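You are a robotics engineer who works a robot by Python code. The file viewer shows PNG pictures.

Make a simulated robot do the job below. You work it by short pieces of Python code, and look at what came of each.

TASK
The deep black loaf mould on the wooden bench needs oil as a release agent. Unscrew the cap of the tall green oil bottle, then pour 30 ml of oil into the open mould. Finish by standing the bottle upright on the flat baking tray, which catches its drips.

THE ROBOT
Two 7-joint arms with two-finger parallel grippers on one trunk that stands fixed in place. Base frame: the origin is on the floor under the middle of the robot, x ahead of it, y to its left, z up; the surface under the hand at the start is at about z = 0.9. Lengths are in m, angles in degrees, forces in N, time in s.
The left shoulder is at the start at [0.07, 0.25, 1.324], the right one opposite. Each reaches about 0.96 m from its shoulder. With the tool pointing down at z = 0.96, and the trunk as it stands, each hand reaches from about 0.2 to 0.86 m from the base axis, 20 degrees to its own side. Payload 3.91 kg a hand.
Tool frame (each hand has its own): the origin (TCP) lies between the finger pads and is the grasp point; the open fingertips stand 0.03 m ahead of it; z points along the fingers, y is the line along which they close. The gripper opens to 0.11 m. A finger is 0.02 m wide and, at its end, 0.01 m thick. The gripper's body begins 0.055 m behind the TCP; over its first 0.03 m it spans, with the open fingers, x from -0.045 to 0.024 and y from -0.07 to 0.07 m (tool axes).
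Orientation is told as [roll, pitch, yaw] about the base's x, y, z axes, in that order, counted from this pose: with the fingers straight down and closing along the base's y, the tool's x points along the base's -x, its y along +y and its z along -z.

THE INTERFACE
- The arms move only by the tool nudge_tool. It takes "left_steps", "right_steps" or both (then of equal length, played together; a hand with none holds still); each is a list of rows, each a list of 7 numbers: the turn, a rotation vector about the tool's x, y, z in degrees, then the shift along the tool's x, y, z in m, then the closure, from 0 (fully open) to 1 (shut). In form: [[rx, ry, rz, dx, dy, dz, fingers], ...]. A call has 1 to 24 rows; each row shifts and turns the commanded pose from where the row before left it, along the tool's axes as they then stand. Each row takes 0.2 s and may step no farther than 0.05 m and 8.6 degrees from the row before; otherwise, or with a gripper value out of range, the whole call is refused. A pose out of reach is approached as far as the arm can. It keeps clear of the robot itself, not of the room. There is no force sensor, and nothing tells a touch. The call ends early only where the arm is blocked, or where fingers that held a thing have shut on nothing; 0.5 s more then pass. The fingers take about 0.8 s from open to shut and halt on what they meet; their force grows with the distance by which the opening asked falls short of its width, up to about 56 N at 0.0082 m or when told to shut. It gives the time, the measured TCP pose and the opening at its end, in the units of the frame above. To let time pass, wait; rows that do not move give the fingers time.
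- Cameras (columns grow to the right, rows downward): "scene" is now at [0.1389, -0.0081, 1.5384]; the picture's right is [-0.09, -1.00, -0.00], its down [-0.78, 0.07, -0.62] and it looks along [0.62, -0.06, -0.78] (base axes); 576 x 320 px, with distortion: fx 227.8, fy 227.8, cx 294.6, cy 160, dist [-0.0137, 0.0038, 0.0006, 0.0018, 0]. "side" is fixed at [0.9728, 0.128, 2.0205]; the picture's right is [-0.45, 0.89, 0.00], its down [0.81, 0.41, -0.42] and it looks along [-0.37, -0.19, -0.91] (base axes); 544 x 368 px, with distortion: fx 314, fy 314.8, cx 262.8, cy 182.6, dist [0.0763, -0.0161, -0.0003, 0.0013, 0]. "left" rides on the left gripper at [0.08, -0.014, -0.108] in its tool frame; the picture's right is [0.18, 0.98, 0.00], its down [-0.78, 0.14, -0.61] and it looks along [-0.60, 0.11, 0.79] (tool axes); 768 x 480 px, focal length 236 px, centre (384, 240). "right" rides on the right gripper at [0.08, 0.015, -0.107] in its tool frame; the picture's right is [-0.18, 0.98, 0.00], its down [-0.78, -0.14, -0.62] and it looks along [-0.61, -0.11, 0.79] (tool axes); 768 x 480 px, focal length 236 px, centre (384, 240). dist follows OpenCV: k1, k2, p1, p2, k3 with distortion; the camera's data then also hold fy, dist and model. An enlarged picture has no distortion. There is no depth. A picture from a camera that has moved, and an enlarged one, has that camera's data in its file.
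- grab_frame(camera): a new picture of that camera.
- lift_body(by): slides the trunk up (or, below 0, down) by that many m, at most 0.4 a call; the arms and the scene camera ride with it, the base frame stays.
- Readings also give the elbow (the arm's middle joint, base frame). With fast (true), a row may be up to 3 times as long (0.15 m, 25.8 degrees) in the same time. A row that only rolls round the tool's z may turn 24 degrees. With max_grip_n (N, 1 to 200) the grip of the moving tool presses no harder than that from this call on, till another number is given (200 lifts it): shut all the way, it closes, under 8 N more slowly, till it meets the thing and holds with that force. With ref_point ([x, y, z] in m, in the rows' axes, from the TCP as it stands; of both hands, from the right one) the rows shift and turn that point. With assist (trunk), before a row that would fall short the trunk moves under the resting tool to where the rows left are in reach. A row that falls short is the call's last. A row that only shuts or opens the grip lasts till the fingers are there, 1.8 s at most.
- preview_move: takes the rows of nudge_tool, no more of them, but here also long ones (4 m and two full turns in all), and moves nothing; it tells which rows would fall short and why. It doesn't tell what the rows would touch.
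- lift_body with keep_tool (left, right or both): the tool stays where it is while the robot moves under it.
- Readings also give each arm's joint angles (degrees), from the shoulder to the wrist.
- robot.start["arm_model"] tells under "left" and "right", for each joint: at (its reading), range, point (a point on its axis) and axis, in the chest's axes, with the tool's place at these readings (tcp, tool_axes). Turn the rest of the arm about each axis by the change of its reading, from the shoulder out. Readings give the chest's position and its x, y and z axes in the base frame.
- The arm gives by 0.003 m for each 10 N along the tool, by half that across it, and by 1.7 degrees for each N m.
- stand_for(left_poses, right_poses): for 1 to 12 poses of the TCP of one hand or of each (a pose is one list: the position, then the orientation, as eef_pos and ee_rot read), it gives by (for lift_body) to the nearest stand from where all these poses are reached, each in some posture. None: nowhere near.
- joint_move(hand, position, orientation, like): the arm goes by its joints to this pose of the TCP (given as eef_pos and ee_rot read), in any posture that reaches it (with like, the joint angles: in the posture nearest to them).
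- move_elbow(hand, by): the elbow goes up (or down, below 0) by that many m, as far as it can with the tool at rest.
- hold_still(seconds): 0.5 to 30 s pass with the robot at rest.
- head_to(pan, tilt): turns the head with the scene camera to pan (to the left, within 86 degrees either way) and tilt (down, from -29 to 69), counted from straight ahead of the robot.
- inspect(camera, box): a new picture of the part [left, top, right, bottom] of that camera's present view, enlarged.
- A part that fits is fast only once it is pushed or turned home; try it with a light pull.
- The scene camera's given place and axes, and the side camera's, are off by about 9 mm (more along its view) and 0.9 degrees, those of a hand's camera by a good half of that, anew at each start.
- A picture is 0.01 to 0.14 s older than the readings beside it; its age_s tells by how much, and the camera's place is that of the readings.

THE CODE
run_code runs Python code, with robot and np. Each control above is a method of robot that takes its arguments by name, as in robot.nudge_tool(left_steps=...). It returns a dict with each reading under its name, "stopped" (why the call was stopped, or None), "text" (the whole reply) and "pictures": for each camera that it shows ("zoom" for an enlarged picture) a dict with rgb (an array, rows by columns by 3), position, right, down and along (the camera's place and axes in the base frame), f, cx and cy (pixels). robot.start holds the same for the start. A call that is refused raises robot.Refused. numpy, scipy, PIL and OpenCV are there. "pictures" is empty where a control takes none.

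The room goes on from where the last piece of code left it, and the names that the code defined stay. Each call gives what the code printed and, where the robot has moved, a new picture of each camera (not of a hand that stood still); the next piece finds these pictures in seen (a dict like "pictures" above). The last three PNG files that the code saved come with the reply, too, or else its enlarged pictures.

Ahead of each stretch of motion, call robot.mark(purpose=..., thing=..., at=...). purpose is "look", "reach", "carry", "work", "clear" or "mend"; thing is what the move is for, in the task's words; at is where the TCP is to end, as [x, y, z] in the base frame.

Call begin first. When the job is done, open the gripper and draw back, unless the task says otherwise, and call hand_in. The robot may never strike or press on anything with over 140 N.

Request:
begin()

```text
The code runs in /workdir/runs/start0.
clock: 0.0
left_eef_pos: [0.486, 0.1249, 1.3324]
left_ee_rot: [0.0, 0.0, 0.2]
left_gripper_width: 0.1099
left_joint angles: [104.5, 35.9, -75.8, 110.4, -70.5, 106.5, -101.1]
left_elbow: [0.3921, 0.4693, 1.4146]
right_eef_pos: [0.4347, -0.2519, 1.3829]
right_ee_rot: [0.1, 0.0, 0.0]
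right_gripper_width: 0.11
right_joint angles: [108.1, 53.4, -69.1, 116.9, -62.2, 115.2, -108.1]
right_elbow: [0.3096, -0.5632, 1.4114]
trunk travel left (down, up): [-0.759, 0.181]
chest position: [0.0055, -0.0003, 1.3227]
chest axes: [[1.0, 0.0, -0.0036], [0.0, 1.0, 0.0005], [0.0036, -0.0005, 1.0]]
head pan, tilt: [-5.1, 51.4]
at 0 s; pictures: scene, right, left, side
```

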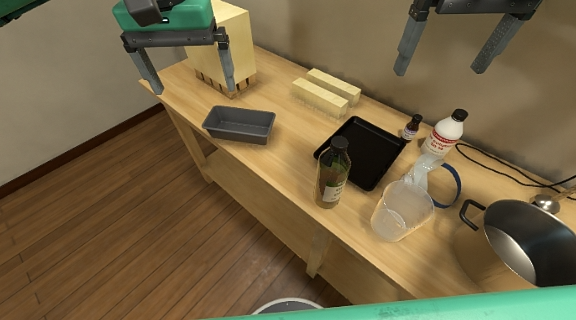

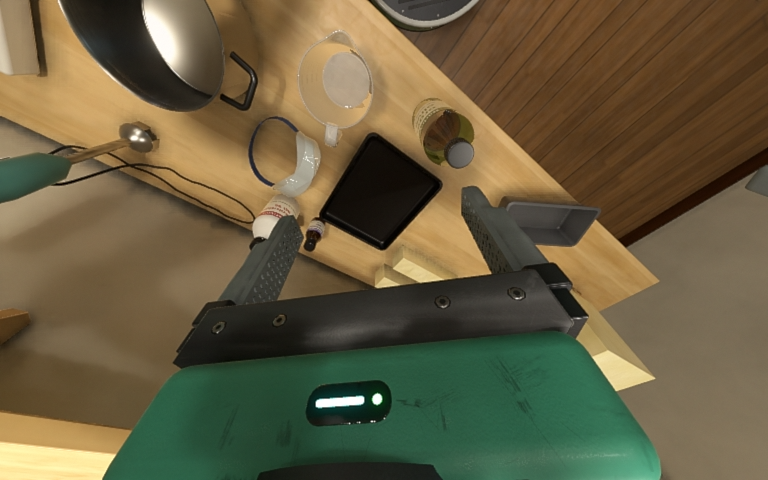

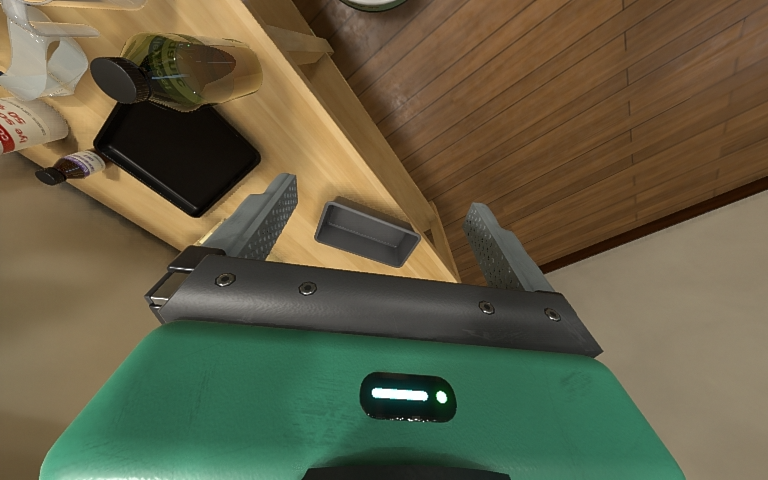

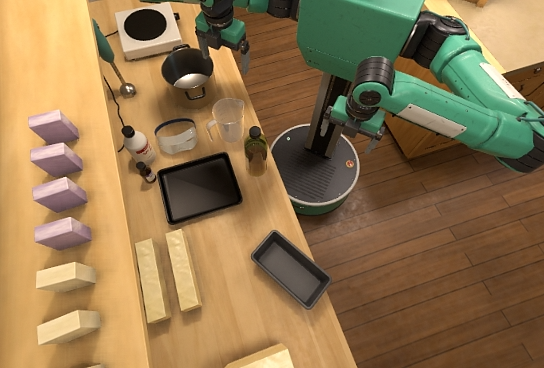

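```python
import json
s=robot.start
print(s.keys())
print(s['arm_model'])
for k,p in s['pictures'].items():
    print(k,{a:(b if a!='rgb' else b.shape) for a,b in p.items()})
z1=robot.inspect(camera='scene',box=[290,120,380,220])
z2=robot.inspect(camera='side',box=[220,110,290,190])
z3=robot.inspect(camera='left',box=[80,10,280,130])
for z in (z1,z2,z3):
    print({a:(b if a!='rgb' else b.shape) for a,b in z['pictures']['zoom'].items()})
```

```text
dict_keys(['stopped', 'text', 'clock', 'left_eef_pos', 'left_ee_rot', 'left_gripper_width', 'left_joint angles', 'left_elbow', 'right_eef_pos', 'right_ee_rot', 'right_gripper_width', 'right_joint angles', 'right_elbow', 'trunk travel left (down, up)', 'chest position', 'chest axes', 'head pan, tilt', 'pictures', 'arm_model'])
{'left': {'at': [104.53, 35.9, -75.79, 110.41, -70.46, 106.54, -101.07], 'range': [[-66.0, 170.0], [-23.0, 147.0], [-147.0, 147.0], [2.0, 144.0], [-164.0, 164.0], [-115.0, 115.0], [-172.0, 172.0]], 'point': [[0.0652, 0.175, 0.0005], [0.0652, 0.2506, 0.0005], [0.1592, 0.321, 0.0251], [0.3883, 0.4695, 0.0904], [0.4281, 0.3637, 0.1309], [0.4743, 0.1271, 0.203], [0.4746, 0.1271, 0.148]], 'axis': [[0.0, -1.0, 0.0005], [-0.2544, 0.0005, 0.9671], [-0.7834, -0.5865, -0.2058], [0.3858, -0.1993, -0.9008], [-0.1836, 0.9403, -0.2867], [0.9811, 0.1934, 0.0062], [-0.0065, 0.0009, 1.0]], 'slides': [False, False, False, False, False, False, False], 'tcp': [0.4755, 0.127, 0.013], 'tool_axes': [[-1.0, -0.0015, -0.0065], [-0.0015, 1.0, -0.0009], [0.0065, -0.0009, -1.0]]}, 'right': {'at': [108.07, 53.37, -69.08, 116.86, -62.22, 115.16, -108.1], 'range': [[-66.0, 170.0], [-23.0, 147.0], [-147.0, 147.0], [2.0, 144.0], [-164.0, 164.0], [-115.0, 115.0], [-172.0, 172.0]], 'point': [[0.0652, -0.1738, 0.0007], [0.0652, -0.2494, 0.0007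], [0.1332, -0.3457, 0.0232], [0.3038, -0.5592, 0.0871], [0.3524, -0.4667, 0.1463], [0.4226, -0.2503, 0.2538], [0.423, -0.2503, 0.1988]], 'axis': [[0.0, -1.0, 0.0005], [0.3136, -0.0005, -0.9496], [0.5665, -0.8025, 0.1874], [-0.565, -0.2126, 0.7972], [0.2793, 0.8599, 0.4273], [-0.9503, 0.3114, -0.0057], [0.0061, 0.0004, -1.0]], 'slides': [False, False, False, False, False, False, False], 'tcp': [0.4238, -0.2502, 0.0638], 'tool_axes': [[-1.0, 0.0008, -0.0061], [0.0008, 1.0, 0.0004], [0.0061, 0.0004, -1.0]]}}
scene {'position': array([ 0.1389, -0.0081,  1.5384]), 'right': array([-8.89e-02, -9.96e-01, -1.00e-04]), 'down': array([-0.7811,  0.0698, -0.6204]), 'along': array([ 0.618 , -0.055 , -0.7842]), 'f': 227.8, 'cx': 294.6, 'cy': 160.0, 'fy': 227.8, 'dist': array([-0.0137,  0.0038,  0.0006,  0.0018,  0.    ]), 'model': 'radial', 'age_s': 0.096, 'rgb': (320, 576, 3)}
right {'position': array([ 0.3553, -0.2371,  1.49  ]), 'right': array([0.1799, 0.9836, 0.0019]), 'down': array([ 0.7768, -0.1433,  0.6132]), 'along': array([ 0.6034, -0.1088, -0.79  ]), 'f': 236.2, 'cx': 384.0, 'cy': 240.0, 'age_s': 0.098, 'rgb': (480, 768, 3)}
left {'position': array([0.4043, 0.1114, 1.4394]), 'right': array([-1.785e-01,  9.839e-01,  1.000e-04]), 'down': array([0.7759, 0.1406, 0.615 ]), 'along': array([ 0.6051,  0.1099, -0.7885]), 'f': 236.2, 'cx': 384.0, 'cy': 240.0, 'age_s': 0.082, 'rgb': (480, 768, 3)}
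side {'position': array([0.9728, 0.128 , 2.0205]), 'right': array([-0.4468,  0.8946,  0.    ]), 'down': array([ 0.8134,  0.4062, -0.4164]), 'along': array([-0.3726, -0.1861, -0.9092]), 'f': 314.0, 'cx': 262.8, 'cy': 182.6, 'fy': 314.8, 'dist': array([ 0.0763, -0.0161, -0.0003,  0.0013,  0.    ]), 'model': 'radial', 'age_s': 0.082, 'rgb': (368, 544, 3)}
{'position': array([ 0.1389, -0.0081,  1.5384]), 'right': array([-8.89e-02, -9.96e-01, -1.00e-04]), 'down': array([-0.7811,  0.0698, -0.6204]), 'along': array([ 0.618 , -0.055 , -0.7842]), 'f': 728.1, 'cx': 158.9, 'cy': 128.0, 'age_s': 0.096, 'rgb': (320, 576, 3)}
{'position': array([0.9728, 0.128 , 2.0205]), 'right': array([-0.4468,  0.8946,  0.    ]), 'down': array([ 0.8134,  0.4062, -0.4164]), 'along': array([-0.3726, -0.1861, -0.9092]), 'f': 1466.4, 'cx': 308.2, 'cy': 336.6, 'age_s': 0.082, 'rgb': (371, 544, 3)}
{'position': array([0.4043, 0.1114, 1.4394]), 'right': array([-1.785e-01,  9.839e-01,  1.000e-04]), 'down': array([0.7759, 0.1406, 0.615 ]), 'along': array([ 0.6051,  0.1099, -0.7885]), 'f': 907.2, 'cx': 1167.4, 'cy': 892.8, 'age_s': 0.082, 'rgb': (480, 768, 3)}
at 0 s; pictures: 002_zoom.png, 003_zoom.png, 004_zoom.png
```

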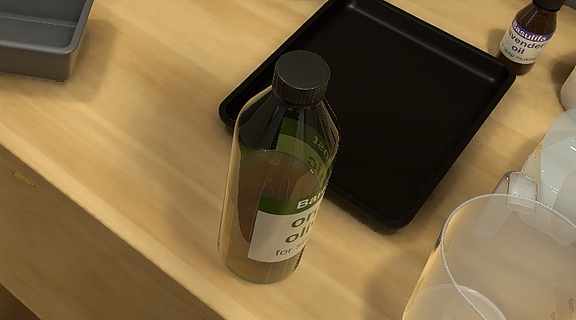

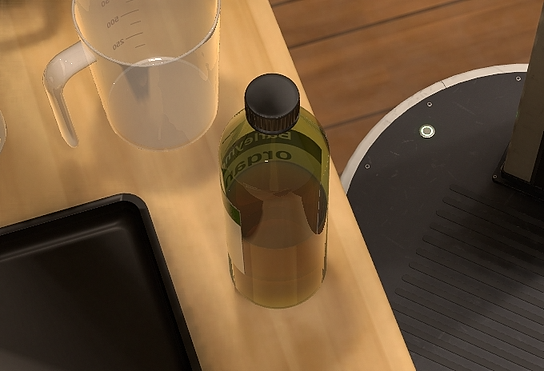

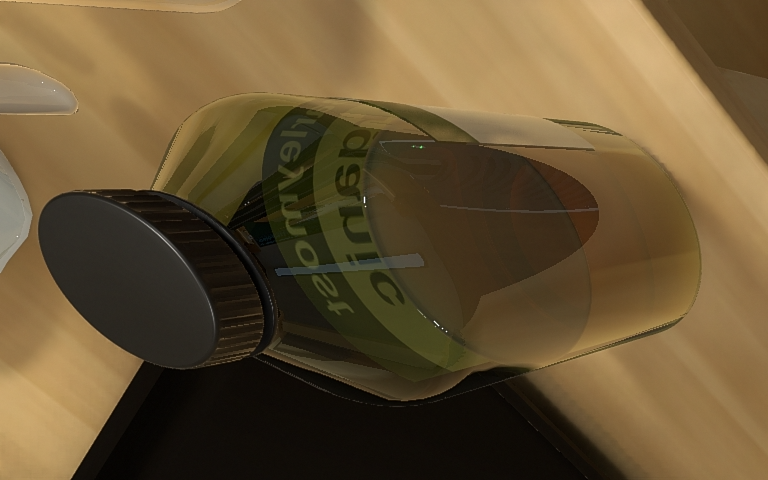

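```python
import cv2, pickle
from PIL import Image, ImageDraw
from scipy.spatial.transform import Rotation as Rot
from scipy.optimize import least_squares
np.set_printoptions(precision=4,suppress=True,linewidth=150)
def ray(p,u,v):
    fy=p.get('fy',p['f'])
    if 'dist' in p and p['dist'] is not None:
        K=np.array([[p['f'],0,p['cx']],[0,fy,p['cy']],[0,0,1.]])
        x,y=cv2.undistortPoints(np.array([[[u,v]]],float),K,np.array(p['dist'],float))[0,0]
    else:
        x,y=(u-p['cx'])/p['f'],(v-p['cy'])/fy
    d=np.array(p['right'])*x+np.array(p['down'])*y+np.array(p['along'])
    return np.array(p['position']),d/np.linalg.norm(d)
def proj(p,X):
    X=np.atleast_2d(X)-np.array(p['position'])
    x=X@p['right']/(X@p['along']);y=X@p['down']/(X@p['along'])
    if 'dist' in p and p['dist'] is not None:
        k1,k2,p1,p2,k3=p['dist'];r2=x*x+y*y;k=1+k1*r2+k2*r2*r2+k3*r2**3
        x,y=x*k+2*p1*x*y+p2*(r2+2*x*x),y*k+p1*(r2+2*y*y)+2*p2*x*y
    return np.c_[x*p['f']+p['cx'],y*p.get('fy',p['f'])+p['cy']]
def onz(p,u,v,z):
    o,d=ray(p,u,v);return o+d*(z-o[2])/d[2]
def tri(*obs):
    A=np.zeros((3,3));b=np.zeros(3);rs=[]
    for p,u,v in obs:
        o,d=ray(p,u,v);M=np.eye(3)-np.outer(d,d);A+=M;b+=M@o;rs.append((o,M))
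    X=np.linalg.solve(A,b)
    return X,[round(float(np.linalg.norm(M@(X-o))),4) for o,M in rs]
def zoom(cam,box):
    return robot.inspect(camera=cam,box=[int(round(b)) for b in box])['pictures']['zoom']
Z1,Z2,Z3=[z['pictures']['zoom'] for z in (z1,z2,z3)]
Z4=zoom('right',[380,85,508,180])
Z5=zoom('scene',[190,90,290,155])
Z6=zoom('side',[240,220,340,320])
for z in (Z4,Z5,Z6): print(z['f'],z['cx'],z['cy'])
```

```text
1193.7 80.8 783.2
1112.7 556.5 344.1
1186.8 170.0 -140.1
at 0 s; pictures: 005_zoom.png, 006_zoom.png, 007_zoom.png
```

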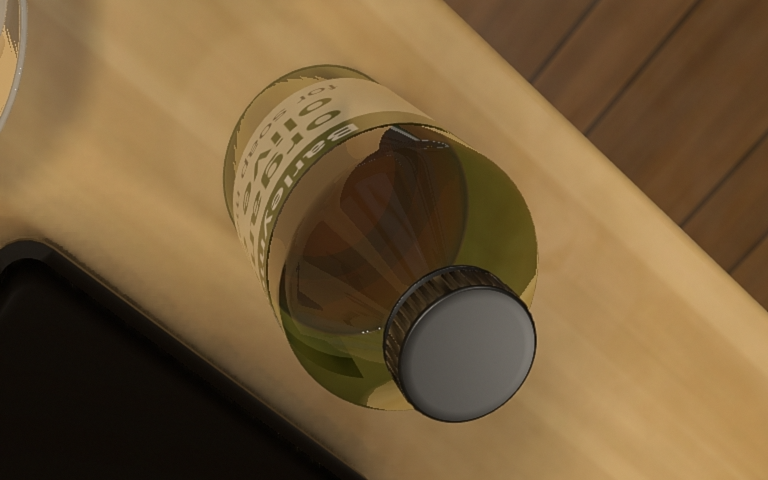

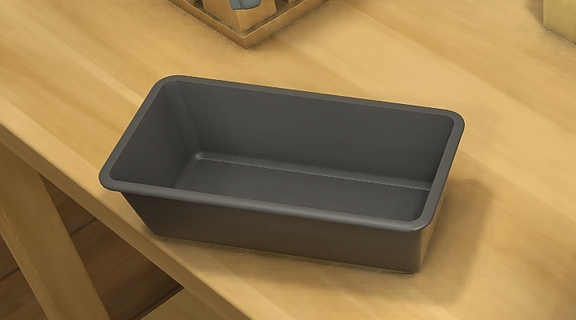

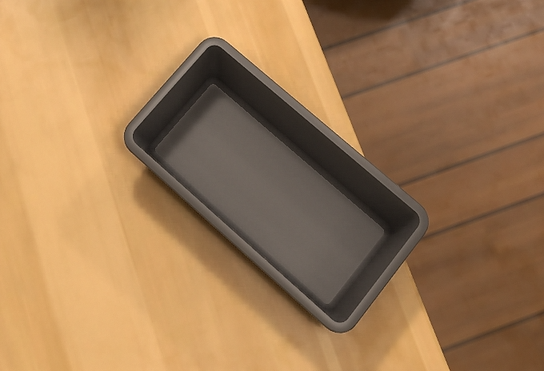

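```python
Z7=zoom('left',[303,190,431,272])
Z8=zoom('left',[80,80,280,225])
Z9=zoom('right',[290,125,490,255])
print(tri((Z1,302,70),(Z2,272,95),(Z3,128,279),(Z4,467,354)))
print(tri((Z3,128,279),(Z4,467,354)))
```

```text
(array([ 0.4737, -0.1468,  1.1649]), [0.0087, 0.0062, 0.0053, 0.0078])
(array([ 0.4759, -0.151 ,  1.1574]), [0.0049, 0.0049])
at 0 s; pictures: 008_zoom.png, 009_zoom.png, 010_zoom.png
```

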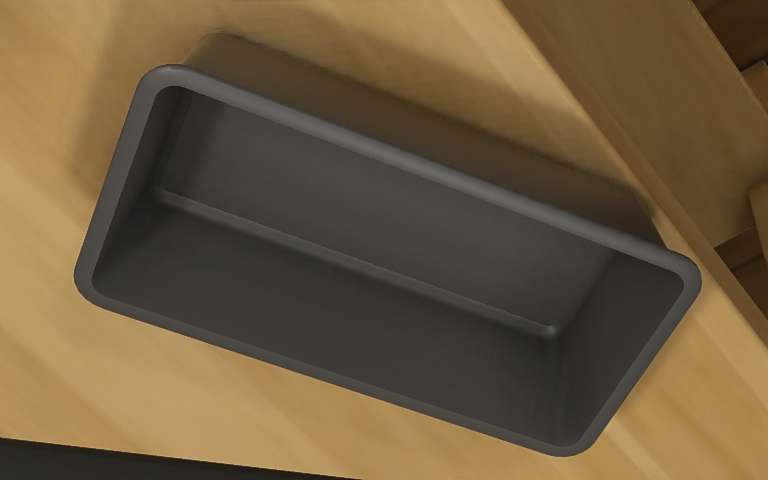

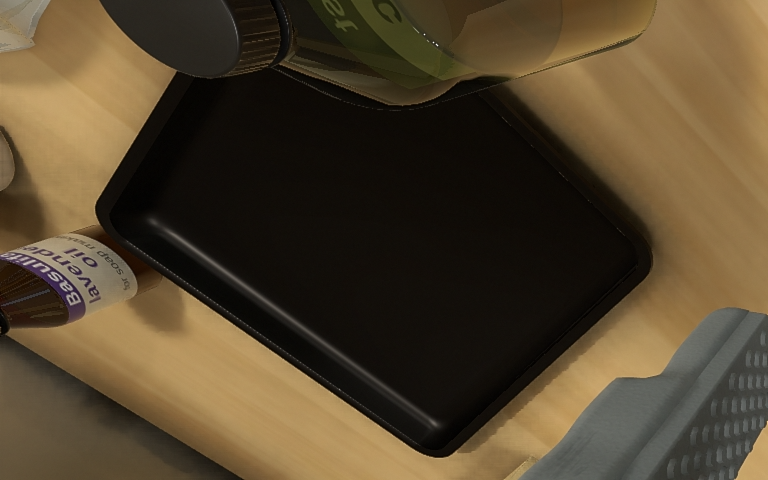

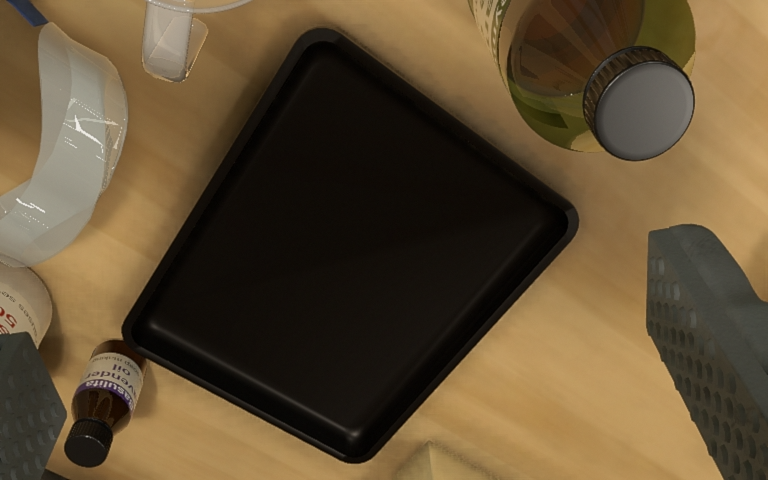

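```python
Z10=zoom('scene',[300,105,440,200])
Z11=zoom('side',[130,140,270,235])
Z12=zoom('right',[485,180,613,260])
```

```text
at 0 s; pictures: 011_zoom.png, 012_zoom.png, 013_zoom.png
```

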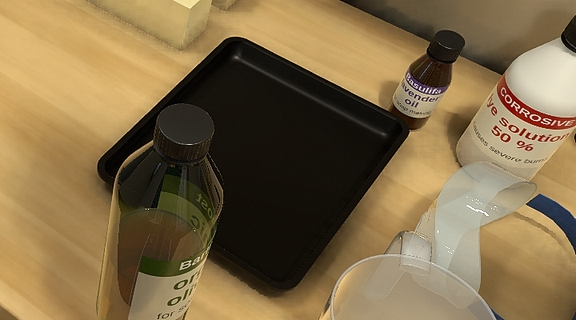

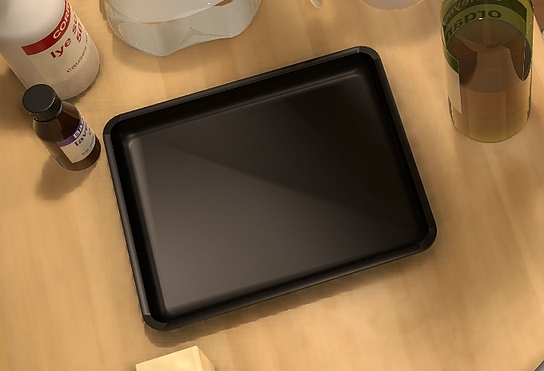

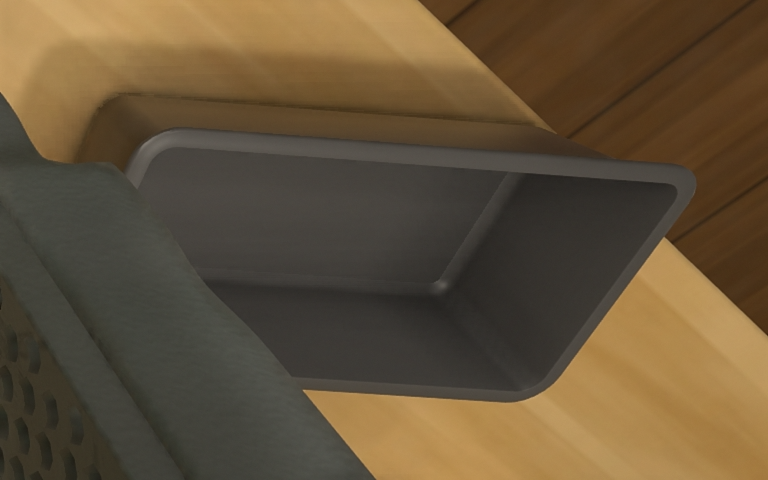

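```python
R0=np.diag([-1.,1,-1])
def RM(rpy): return Rot.from_euler('xyz',rpy,degrees=True).as_matrix()@R0
def RPY(R): return Rot.from_matrix(R@R0.T).as_euler('xyz',degrees=True)
def pose(r,h): return np.array(r[h+'_eef_pos'],float),RM(r[h+'_ee_rot'])
def draw(p,pts,name,lines=(),scale=1,rad=2):
    im=Image.fromarray(np.asarray(p['rgb']).astype(np.uint8))
    if scale!=1: im=im.resize((int(im.width*scale),int(im.height*scale)),Image.LANCZOS)
    d=ImageDraw.Draw(im)
    if len(pts):
        for u,v in proj(p,np.array(pts))*scale: d.ellipse([u-rad,v-rad,u+rad,v+rad],outline=(255,0,0))
    for L in lines:
        for u,v in proj(p,np.array(L))*scale: d.point([u,v],fill=(0,255,255))
    if name: im.save(name)
    return im
def tips(r,h):
    P,R=pose(r,h);w=r[h+'_gripper_width']/2
    return [P+R@np.array([x,sy*(w+t),0.03]) for sy in(-1,1) for x in(-0.01,0,0.01) for t in(0,0.01)]
F1=zoom('scene',[120,30,260,108]);F2=zoom('scene',[380,10,520,88])
F3=zoom('left',[220,155,348,235]);F4=zoom('left',[430,185,558,265])
F5=zoom('right',[220,200,348,280]);F6=zoom('right',[420,170,548,250])
F7=zoom('side',[315,95,405,160]);F8=zoom('side',[180,20,270,85])
def grid(ims,nc,name):
    w=max(i.width for i in ims);h=max(i.height for i in ims)
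    G=Image.new('RGB',(w*nc,h*((len(ims)+nc-1)//nc)))
    for k,i in enumerate(ims): G.paste(i,((k%nc)*w,(k//nc)*h))
    G.save(name)
grid([draw(F1,tips(s,'left'),None,scale=2),draw(F2,tips(s,'right'),None,scale=2)],1,'a.png')
grid([draw(F3,tips(s,'left'),None),draw(F4,tips(s,'left'),None),draw(F5,tips(s,'right'),None),draw(F6,tips(s,'right'),None)],2,'b.png')
grid([draw(F7,tips(s,'left'),None),draw(F8,tips(s,'right'),None)],2,'c.png')
```

```text
at 0 s; pictures: a.png, b.png, c.png
```

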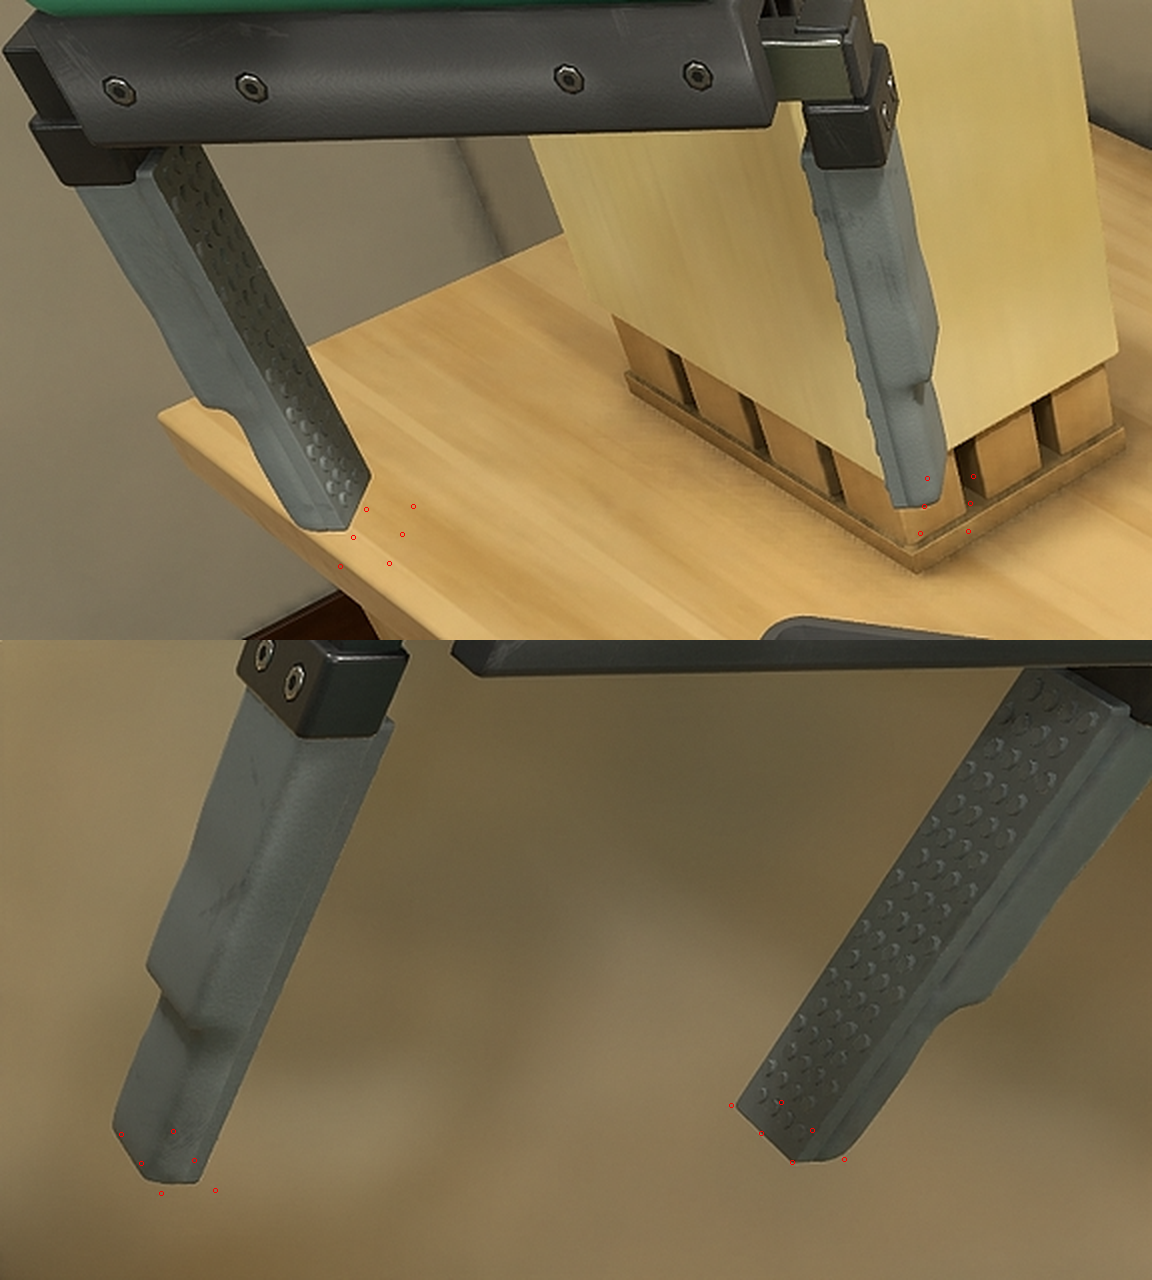

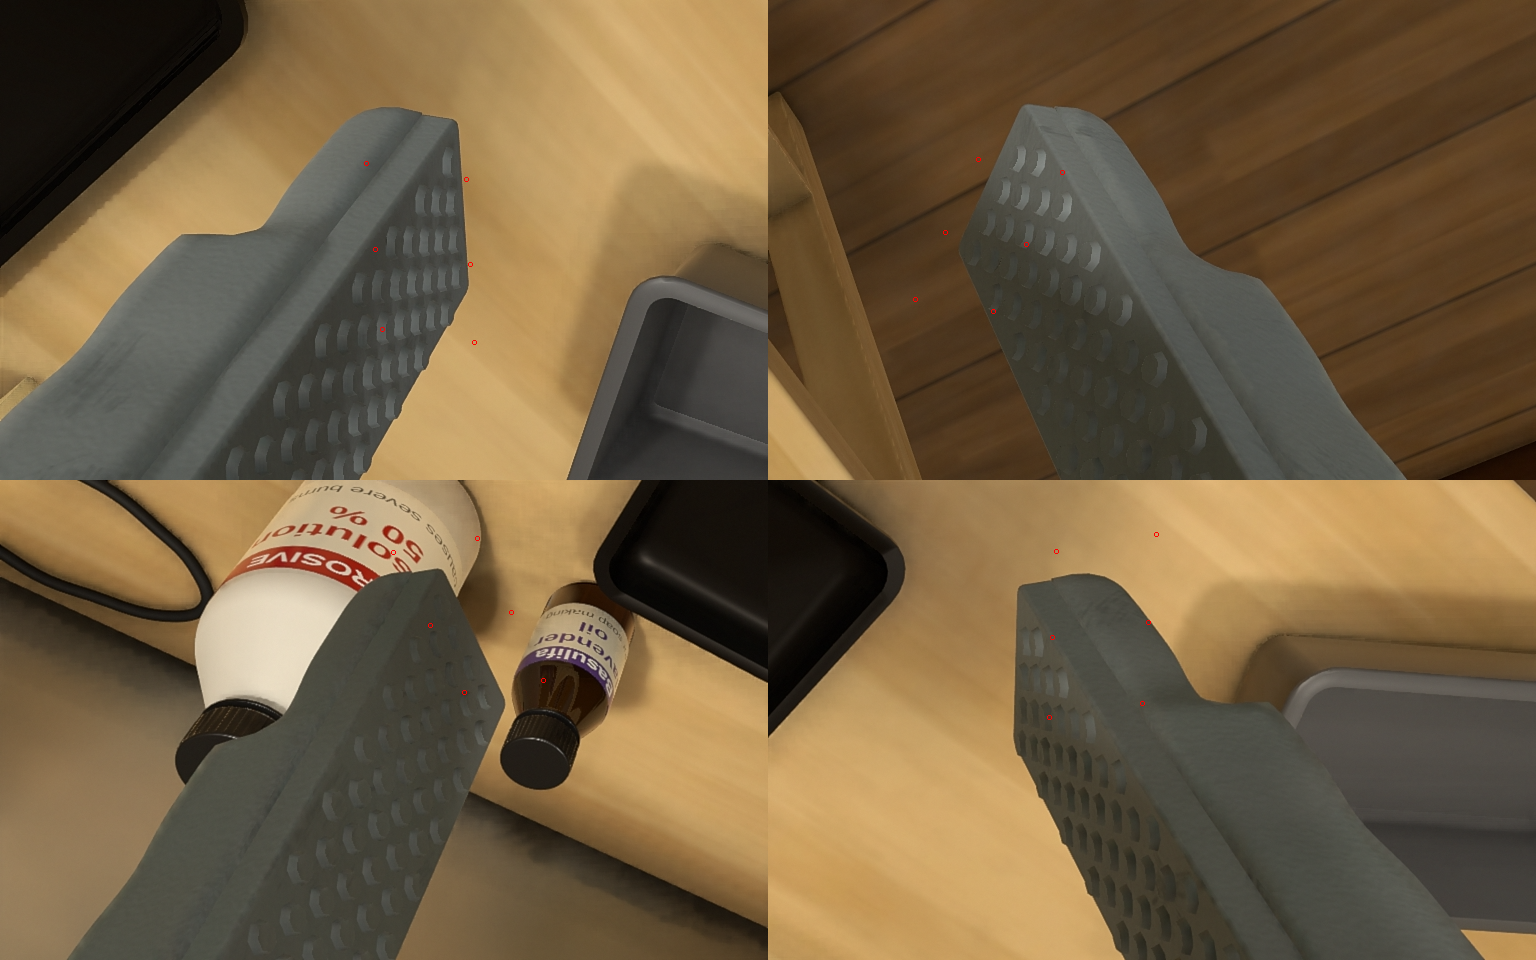

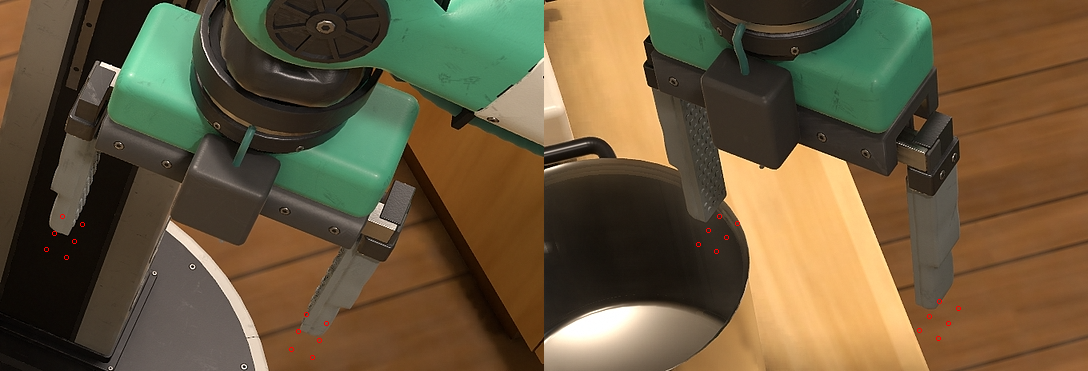

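```python
CAMS=['scene','side','left','right']
corr={c:np.zeros(6) for c in CAMS}
def fix(p,c,cr=None):
    cr=corr[c] if cr is None else cr
    M=np.c_[p['right'],p['down'],p['along']]
    U,_,Vt=np.linalg.svd(M);M=U@Vt
    M2=M@Rot.from_rotvec(cr[:3]).as_matrix()
    q=dict(p);q['position']=np.array(p['position'])+M@cr[3:];q['right'],q['down'],q['along']=M2.T
    return q
def tp(r,h,x,sy):
    P,R=pose(r,h);return P+R@np.array([x,sy*r[h+'_gripper_width']/2,0.03])
known=[('scene',F1,347/2,530/2,tp(s,'left',.01,1)),('scene',F1,371/2,474/2,tp(s,'left',-.01,1)),('scene',F1,893/2,507/2,tp(s,'left',.01,-1)),
('scene',F2,199/2,543/2,tp(s,'right',.01,1)),('scene',F2,793/2,523/2,tp(s,'right',.01,-1)),('scene',F2,735/2,466/2,tp(s,'right',-.01,-1)),
('left',F3,458,120,tp(s,'left',.01,-1)),('left',F3,469,288,tp(s,'left',-.01,-1)),('left',F4,256,103,tp(s,'left',.01,1)),('left',F4,190,252,tp(s,'left',-.01,1)),
('right',F5,441,88,tp(s,'right',.01,-1)),('right',F5,506,223,tp(s,'right',-.01,-1)),('right',F6,250,106,tp(s,'right',.01,1)),('right',F6,246,262,tp(s,'right',-.01,1)),
('side',F7,70,236,tp(s,'left',-.01,-1)),('side',F7,300,332,tp(s,'left',-.01,1)),('side',F8,163,222,tp(s,'right',-.01,-1)),('side',F8,182,195,tp(s,'right',.01,-1)),('side',F8,371,303,tp(s,'right',-.01,1))]
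SP=s['pictures']
free={'cap':[('scene',Z1,302,70),('side',Z2,272,95),('left',Z3,128,279),('right',Z4,467,354)],
'mA':[('scene',Z5,417,220),('side',Z6,215,45),('left',Z7,165,88),('right',Z12,162,151)],
'mB':[('scene',Z5,110,177),('side',Z6,419,220),('left',Z7,683,280),('right',Z12,677,186)],
'mC':[('scene',Z5,168,82),('side',Z6,340,322),('left',Z7,573,445),('right',Z12,532,387)],
'mD':[('scene',Z5,452,118),('side',Z6,133,136),('left',Z7,93,288)],
'T1':[('right',Z9,318,27),('scene',Z10,287,291),('side',Z11,372,50)],
'T2':[('left',Z8,652,258),('right',Z9,579,219),('scene',Z10,98,169),('side',Z11,434,243)],
'T3':[('left',Z8,440,457),('right',Z9,357,463),('scene',Z10,234,37),('side',Z11,151,328)],
'T4':[('left',Z8,96,213),('right',Z9,123,338),('scene',Z10,408,128),('side',Z11,107,122)],
'lav':[('right',Z9,86,448),('scene',Z10,449,40),('side',Z11,38,97)],
'mCf':[('scene',Z5,200,156),('left',Z7,552,331),('right',Z12,438,288),('side',Z6,328,306)],
'bench':[('scene',F1,79,207),('right',SP['right'],659.5,281)]}
def bundle():
    names=list(free)
    X0=np.array([tri(*[(fix(p,c),u,v) for c,p,u,v in free[n]])[0] for n in names])
    def res(x):
        cr={c:x[6*i:6*i+6] for i,c in enumerate(CAMS)};X=x[24:].reshape(-1,3);r=[]
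        for c in CAMS:
            k=1 if c in('scene','side') else .6
            r+=list(cr[c][:3]/np.radians(.6*k))+list(cr[c][3:]/(np.array([.005,.005,.009])*k))
        def e(c,p,u,v,P,sg):
            q=fix(p,c,cr[c]);d=(P-q['position'])@q['along']
            return list((proj(q,P)[0]-[u,v])/np.hypot(1.,sg*p['f']/d))
        for c,p,u,v,P in known: r+=e(c,p,u,v,P,.0004 if c in('left','right') else .0008)
        for n,P in zip(names,X):
            for c,p,u,v in free[n]: r+=e(c,p,u,v,P,.0007)
        return np.array(r)
    o=least_squares(res,np.r_[np.concatenate([corr[c] for c in CAMS]),X0.ravel()],loss='soft_l1')
    for i,c in enumerate(CAMS): corr[c]=o.x[6*i:6*i+6];print(c,np.degrees(corr[c][:3]),corr[c][3:])
    print('rms',np.sqrt(np.mean(o.fun**2)),np.abs(o.fun).max())
    PT={}
    for n,P in zip(names,o.x[24:].reshape(-1,3)):
        PT[n]=P;print(n,P,tri(*[(fix(p,c),u,v) for c,p,u,v in free[n]])[1])
    return PT
PT=bundle()
```

```text
scene [-0.4191  0.059  -0.8519] [ 0.0063 -0.0009  0.0054]
side [-0.4945  0.1038  0.0515] [-0.0005 -0.      0.0144]
left [-0.5763 -0.5569  0.2988] [-0.0007  0.0033  0.0075]
right [ 0.1451  0.6132 -0.0919] [ 0.0022 -0.0026 -0.0003]
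rms 0.7546035635538002 2.615166321468716
cap [ 0.4773 -0.1454  1.1598] [0.0007, 0.0006, 0.0003, 0.0005]
mA [0.6969 0.035  0.9717] [0.0007, 0.0012, 0.0009, 0.0003]
mB [0.7552 0.2555 0.9706] [0.0006, 0.0003, 0.0005, 0.0008]
mC [0.8595 0.2279 0.9715] [0.0003, 0.0009, 0.0012, 0.0007]
mD [0.8009 0.0076 0.9731] [0.0002, 0.0001, 0.0003]
T1 [ 0.4805 -0.2786  0.92  ] [0.0009, 0.0022, 0.0014]
T2 [ 0.6358 -0.1246  0.9205] [0.0004, 0.0006, 0.0009, 0.0007]
T3 [ 0.8258 -0.3146  0.9221] [0.0024, 0.0012, 0.0003, 0.0015]
T4 [ 0.6674 -0.4684  0.9243] [0.0023, 0.0023, 0.0007, 0.0007]
lav [ 0.7005 -0.4862  1.0168] [0.0014, 0.0008, 0.0013]
mCf [0.8457 0.2184 0.9066] [0.0008, 0.0004, 0.0006, 0.0008]
bench [1.17   0.6567 0.9039] [0.0006, 0.0006]
at 0 s; pictures: none, as the robot has not moved
```

```python
B=PT['cap'][:2].copy()
def rz(p,u,v):
    o,d=ray(p,u,v);t=((B-o[:2])@d[:2])/(d[:2]@d[:2]);X=o+t*d
    return round(float(np.cross(np.r_[d[:2],0]/np.linalg.norm(d[:2]),np.r_[X[:2]-B,0])[2]),4),round(X[2],4)
z1f,z2f,z3f,z4f=fix(Z1,'scene'),fix(Z2,'side'),fix(Z3,'left'),fix(Z4,'right')
print('body',rz(z3f,500,112),rz(z3f,600,349),rz(z4f,255,270),rz(z4f,450,133),rz(z1f,225,190),rz(z1f,322,205),rz(z2f,224,210),rz(z2f,328,210))
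print('cap',rz(z3f,110,189),rz(z3f,215,364),rz(z2f,245,100),rz(z2f,300,100),rz(z1f,273,78),rz(z1f,330,80))
def circ(c,r,z,n=120):
    a=np.linspace(0,2*np.pi,n);return np.c_[c[0]+r*np.cos(a),c[1]+r*np.sin(a),np.full(n,z)]
L=[circ(B,.041,.903),circ(B,.041,1.095),circ(B,.0205,1.159),circ(B,.0205,1.141),circ(B,.039,1.02)]
B1=zoom('scene',[285,130,381,183]);B2=zoom('scene',[285,160,381,213]);
grid([draw(z3f,[],None,L,scale=1.5),draw(z4f,[],None,L,scale=1.5)],1,'a.png')
grid([draw(fix(B1,'scene'),[],None,L,scale=2),draw(fix(B2,'scene'),[],None,L,scale=2)],1,'b.png')
draw(z2f,[],'c.png',L,scale=3)
```

```text
body (-0.0394, np.float64(0.9704)) (0.042, np.float64(0.9694)) (-0.0414, np.float64(0.9943)) (0.0394, np.float64(1.0386)) (0.0413, np.float64(0.9955)) (-0.0424, np.float64(1.0105)) (0.0407, np.float64(1.0086)) (-0.0404, np.float64(1.0025))
cap (-0.0179, np.float64(1.1502)) (0.0202, np.float64(1.1525)) (0.0186, np.float64(1.1572)) (-0.0191, np.float64(1.1549)) (0.0193, np.float64(1.1464)) (-0.0196, np.float64(1.1573))
at 0 s; pictures: a.png, b.png, c.png
```

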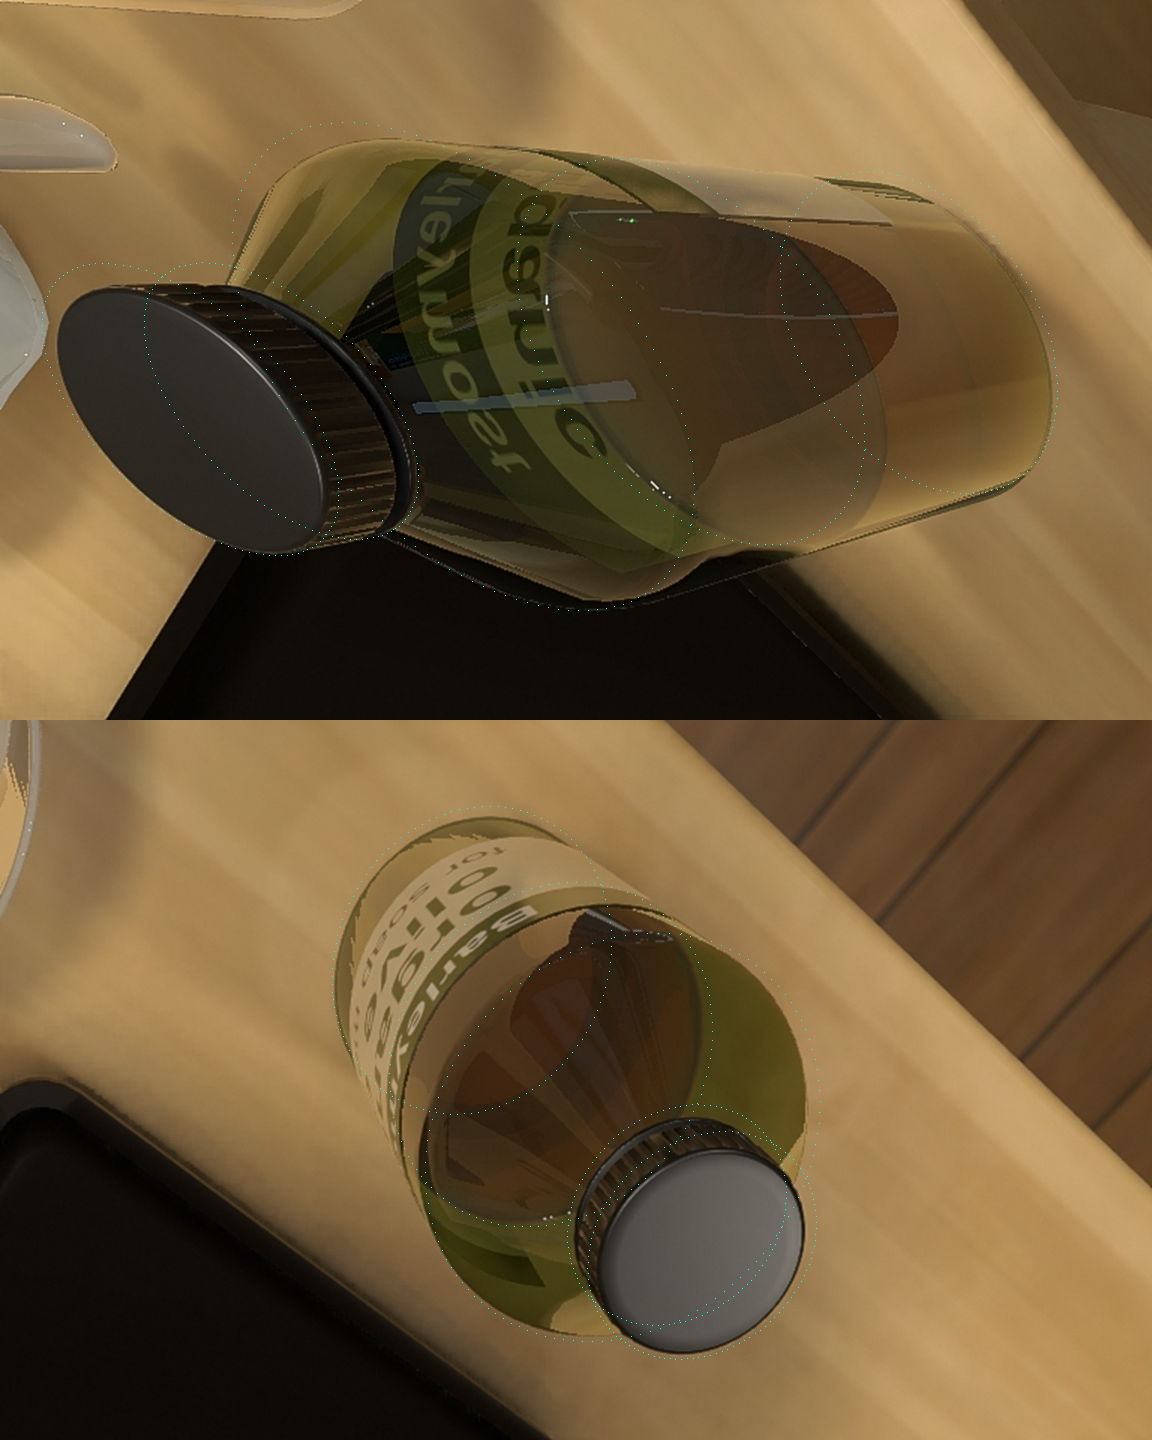

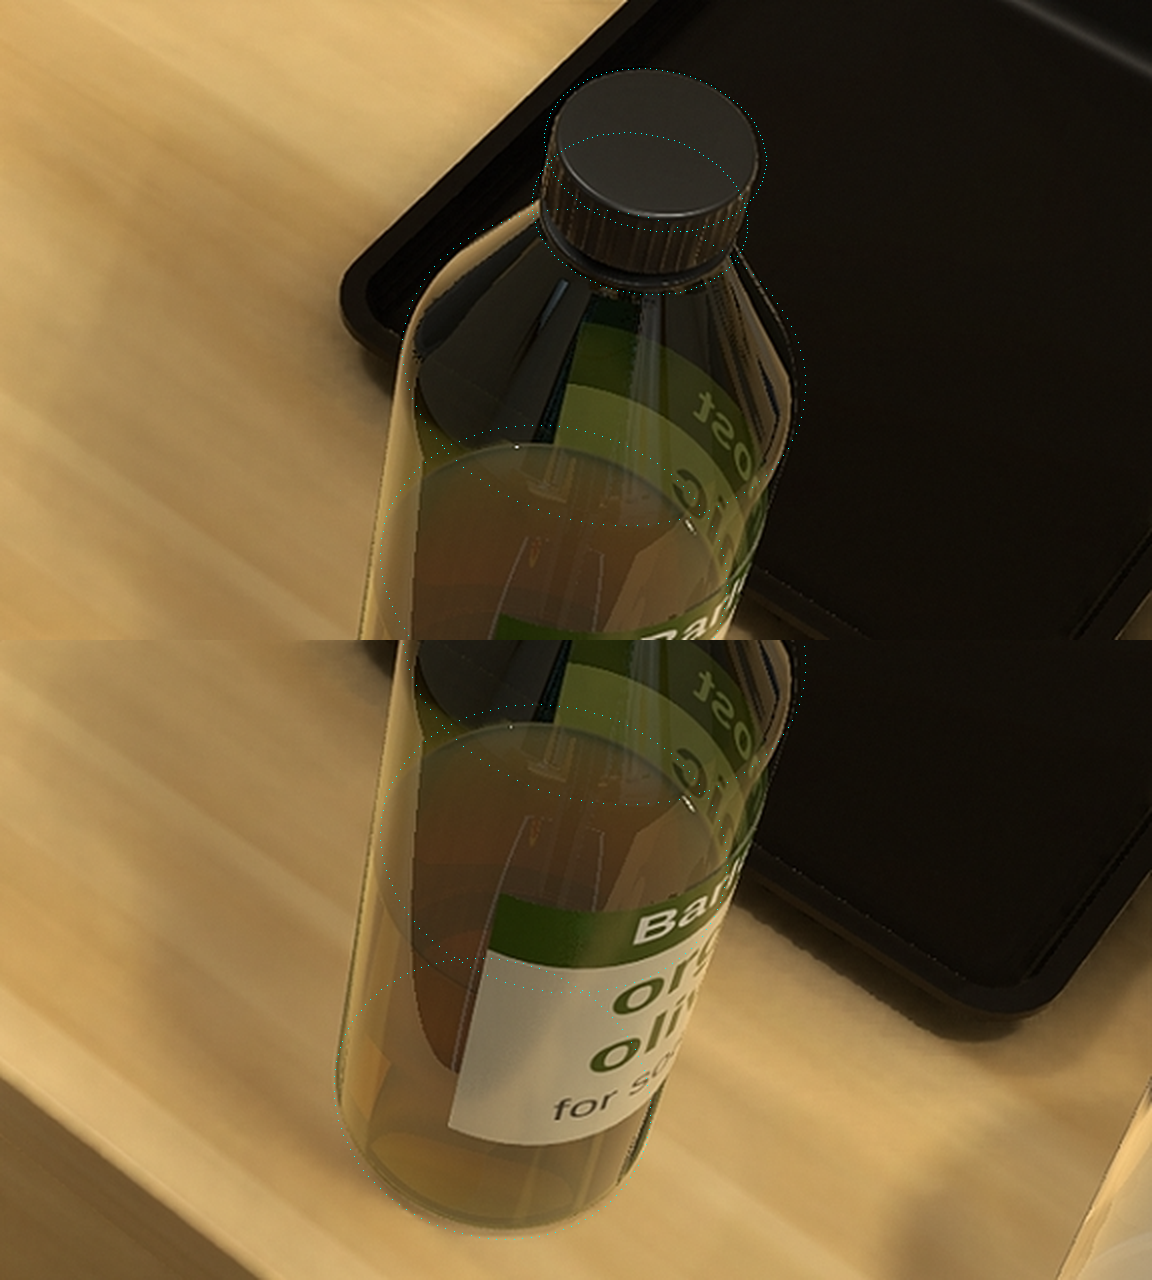

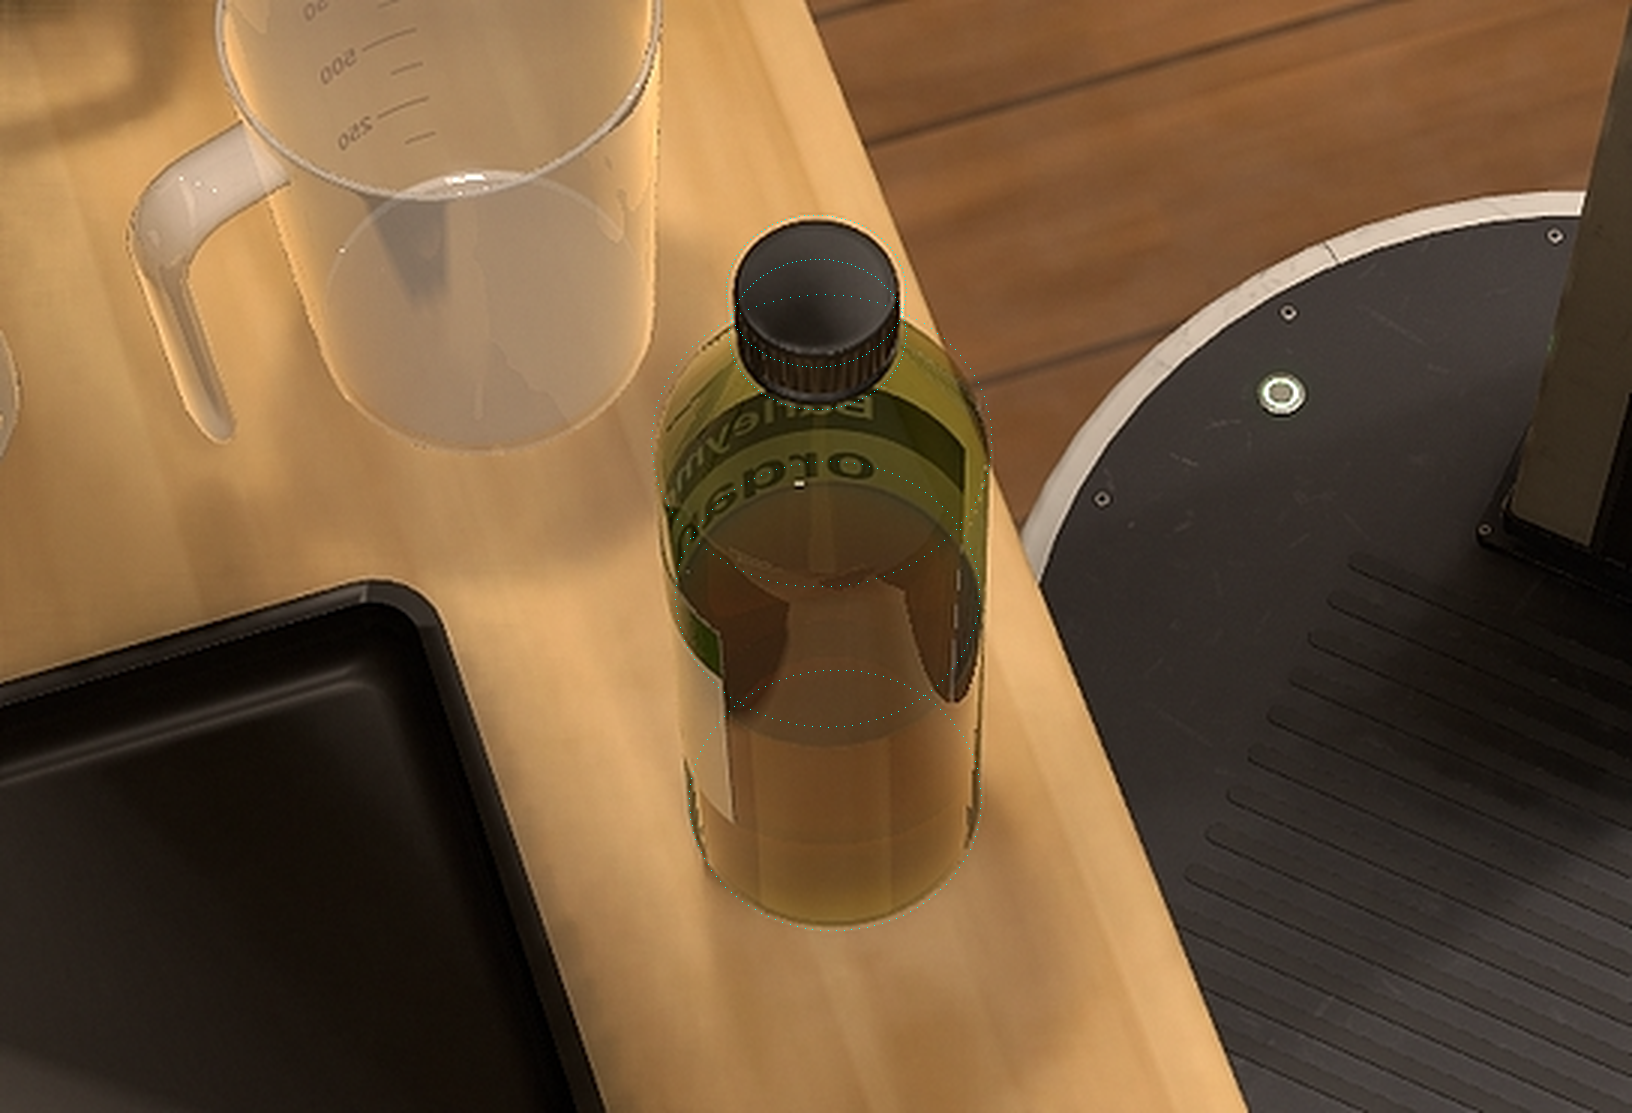

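```python
sc,sd,lf,rt=[fix(SP[c],c) for c in CAMS]
print('jug rim',tri((sc,409,201),(sd,228,111),(rt,335,84)))
print('jug base',tri((sc,388,226),(sd,230,131),(rt,347,80)))
print('pot rim',tri((sc,535,247),(sd,187,68)))
print('pot handle',tri((sc,464,211),(sd,196,98),(rt,252,88)))
print('lye cap',tri((sc,460,113),(sd,128,130)))
print('bench edge',onz(sc,204,135,.9),onz(sc,400,297,.9),onz(sd,355,365,.9),onz(sd,270,155,.9))
print('bench back',onz(sc,260,48,.9),onz(sc,570,192,.9))
print('soap', onz(sd,175,232,.95),onz(sd,190,308,.95))
# shelf edge
for z in (1.4,1.5,1.6): print(z,onz(sd,88,0,z),onz(sd,150,367,z),onz(rt,0,412,z),onz(rt,130,431,z))
AM=s['arm_model']
def FK(h,q,r=s,full=False):
    m=AM[h];R=np.eye(3);t=np.zeros(3);pts=[]
    for i in range(7):
        a=np.array(m['axis'][i]);a/=np.linalg.norm(a);p=np.array(m['point'][i])
        pts.append(R@p+t)
        Ri=Rot.from_rotvec(a*np.radians(q[i]-m['at'][i])).as_matrix()
        t=R@(p-Ri@p)+t;R=R@Ri
    C=np.array(r['chest axes']).T;c=np.array(r['chest position'])
    P=C@(R@np.array(m['tcp'])+t)+c;RR=C@R@np.array(m['tool_axes']).T
    if full: return P,RR,np.array(pts)@C.T+c
    return P,RR
for h in('left','right'):
    print(FK(h,s[h+'_joint angles'],full=True))
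Image.fromarray(SP['side']['rgb']).resize((1360,920),Image.LANCZOS).save('a.png')
Image.fromarray(SP['scene']['rgb']).resize((1440,800),Image.LANCZOS).save('b.png')
```

```text
jug rim (array([ 0.3764, -0.3123,  1.0449]), [0.0023, 0.0019, 0.0031])
jug base (array([ 0.3761, -0.3134,  0.9018]), [0.0039, 0.0065, 0.0033])
pot rim (array([ 0.2572, -0.5683,  1.0224]), [0.0016, 0.0016])
pot handle (array([ 0.358 , -0.4649,  1.0078]), [0.0008, 0.0046, 0.0052])
lye cap (array([ 0.6299, -0.5533,  1.0915]), [0.0007, 0.0007])
bench edge [0.7817 0.28   0.9   ] [ 0.198  -0.2809  0.9   ] [0.9358 0.4192 0.9   ] [ 0.4017 -0.1227  0.9   ]
bench back [1.4637 0.0761 0.9   ] [ 0.4416 -0.9408  0.9   ]
soap [ 0.8429 -0.2716  0.95  ] [ 1.0233 -0.0977  0.95  ]
1.4 [ 0.4506 -0.6626  1.4   ] [ 1.1024 -0.0141  1.4   ] [ 0.5718 -0.6765  1.4   ] [ 0.6559 -0.6015  1.4   ]
1.5 [ 0.5357 -0.533   1.5   ] [1.0803 0.0088 1.5   ] [ 0.3257 -0.1781  1.5   ] [ 0.3149 -0.1877  1.5   ]
1.6 [ 0.6209 -0.4033  1.6   ] [1.0581 0.0316 1.6   ] [0.0795 0.3203 1.6   ] [-0.026   0.2262  1.6   ]
(array([0.4813, 0.1266, 1.3338]), array([[-1.    , -0.0014,  0.003 ],
       [-0.0014,  1.    , -0.0009],
       [-0.003 , -0.0009, -1.    ]]), array([[0.0707, 0.1747, 1.3231],
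       [0.0707, 0.2503, 1.3231],
       [0.1648, 0.3207, 1.3473],
       [0.3942, 0.4692, 1.4118],
       [0.4342, 0.3633, 1.452 ],
       [0.4807, 0.1267, 1.5238],
       [0.4808, 0.1267, 1.4688]]))
(array([ 0.4292, -0.2508,  1.3848]), array([[-1.    ,  0.0007,  0.0024],
       [ 0.0007,  1.    , -0.0001],
       [-0.0024, -0.0001, -1.    ]]), array([[ 0.0707, -0.1741,  1.3231],
       [ 0.0707, -0.2497,  1.323 ],
       [ 0.1387, -0.346 ,  1.3453],
       [ 0.3094, -0.5597,  1.4085],
       [ 0.3582, -0.4672,  1.4675],
       [ 0.4288, -0.2508,  1.5748],
       [ 0.4289, -0.2508,  1.5198]]))
at 0 s; pictures: a.png, b.png
```

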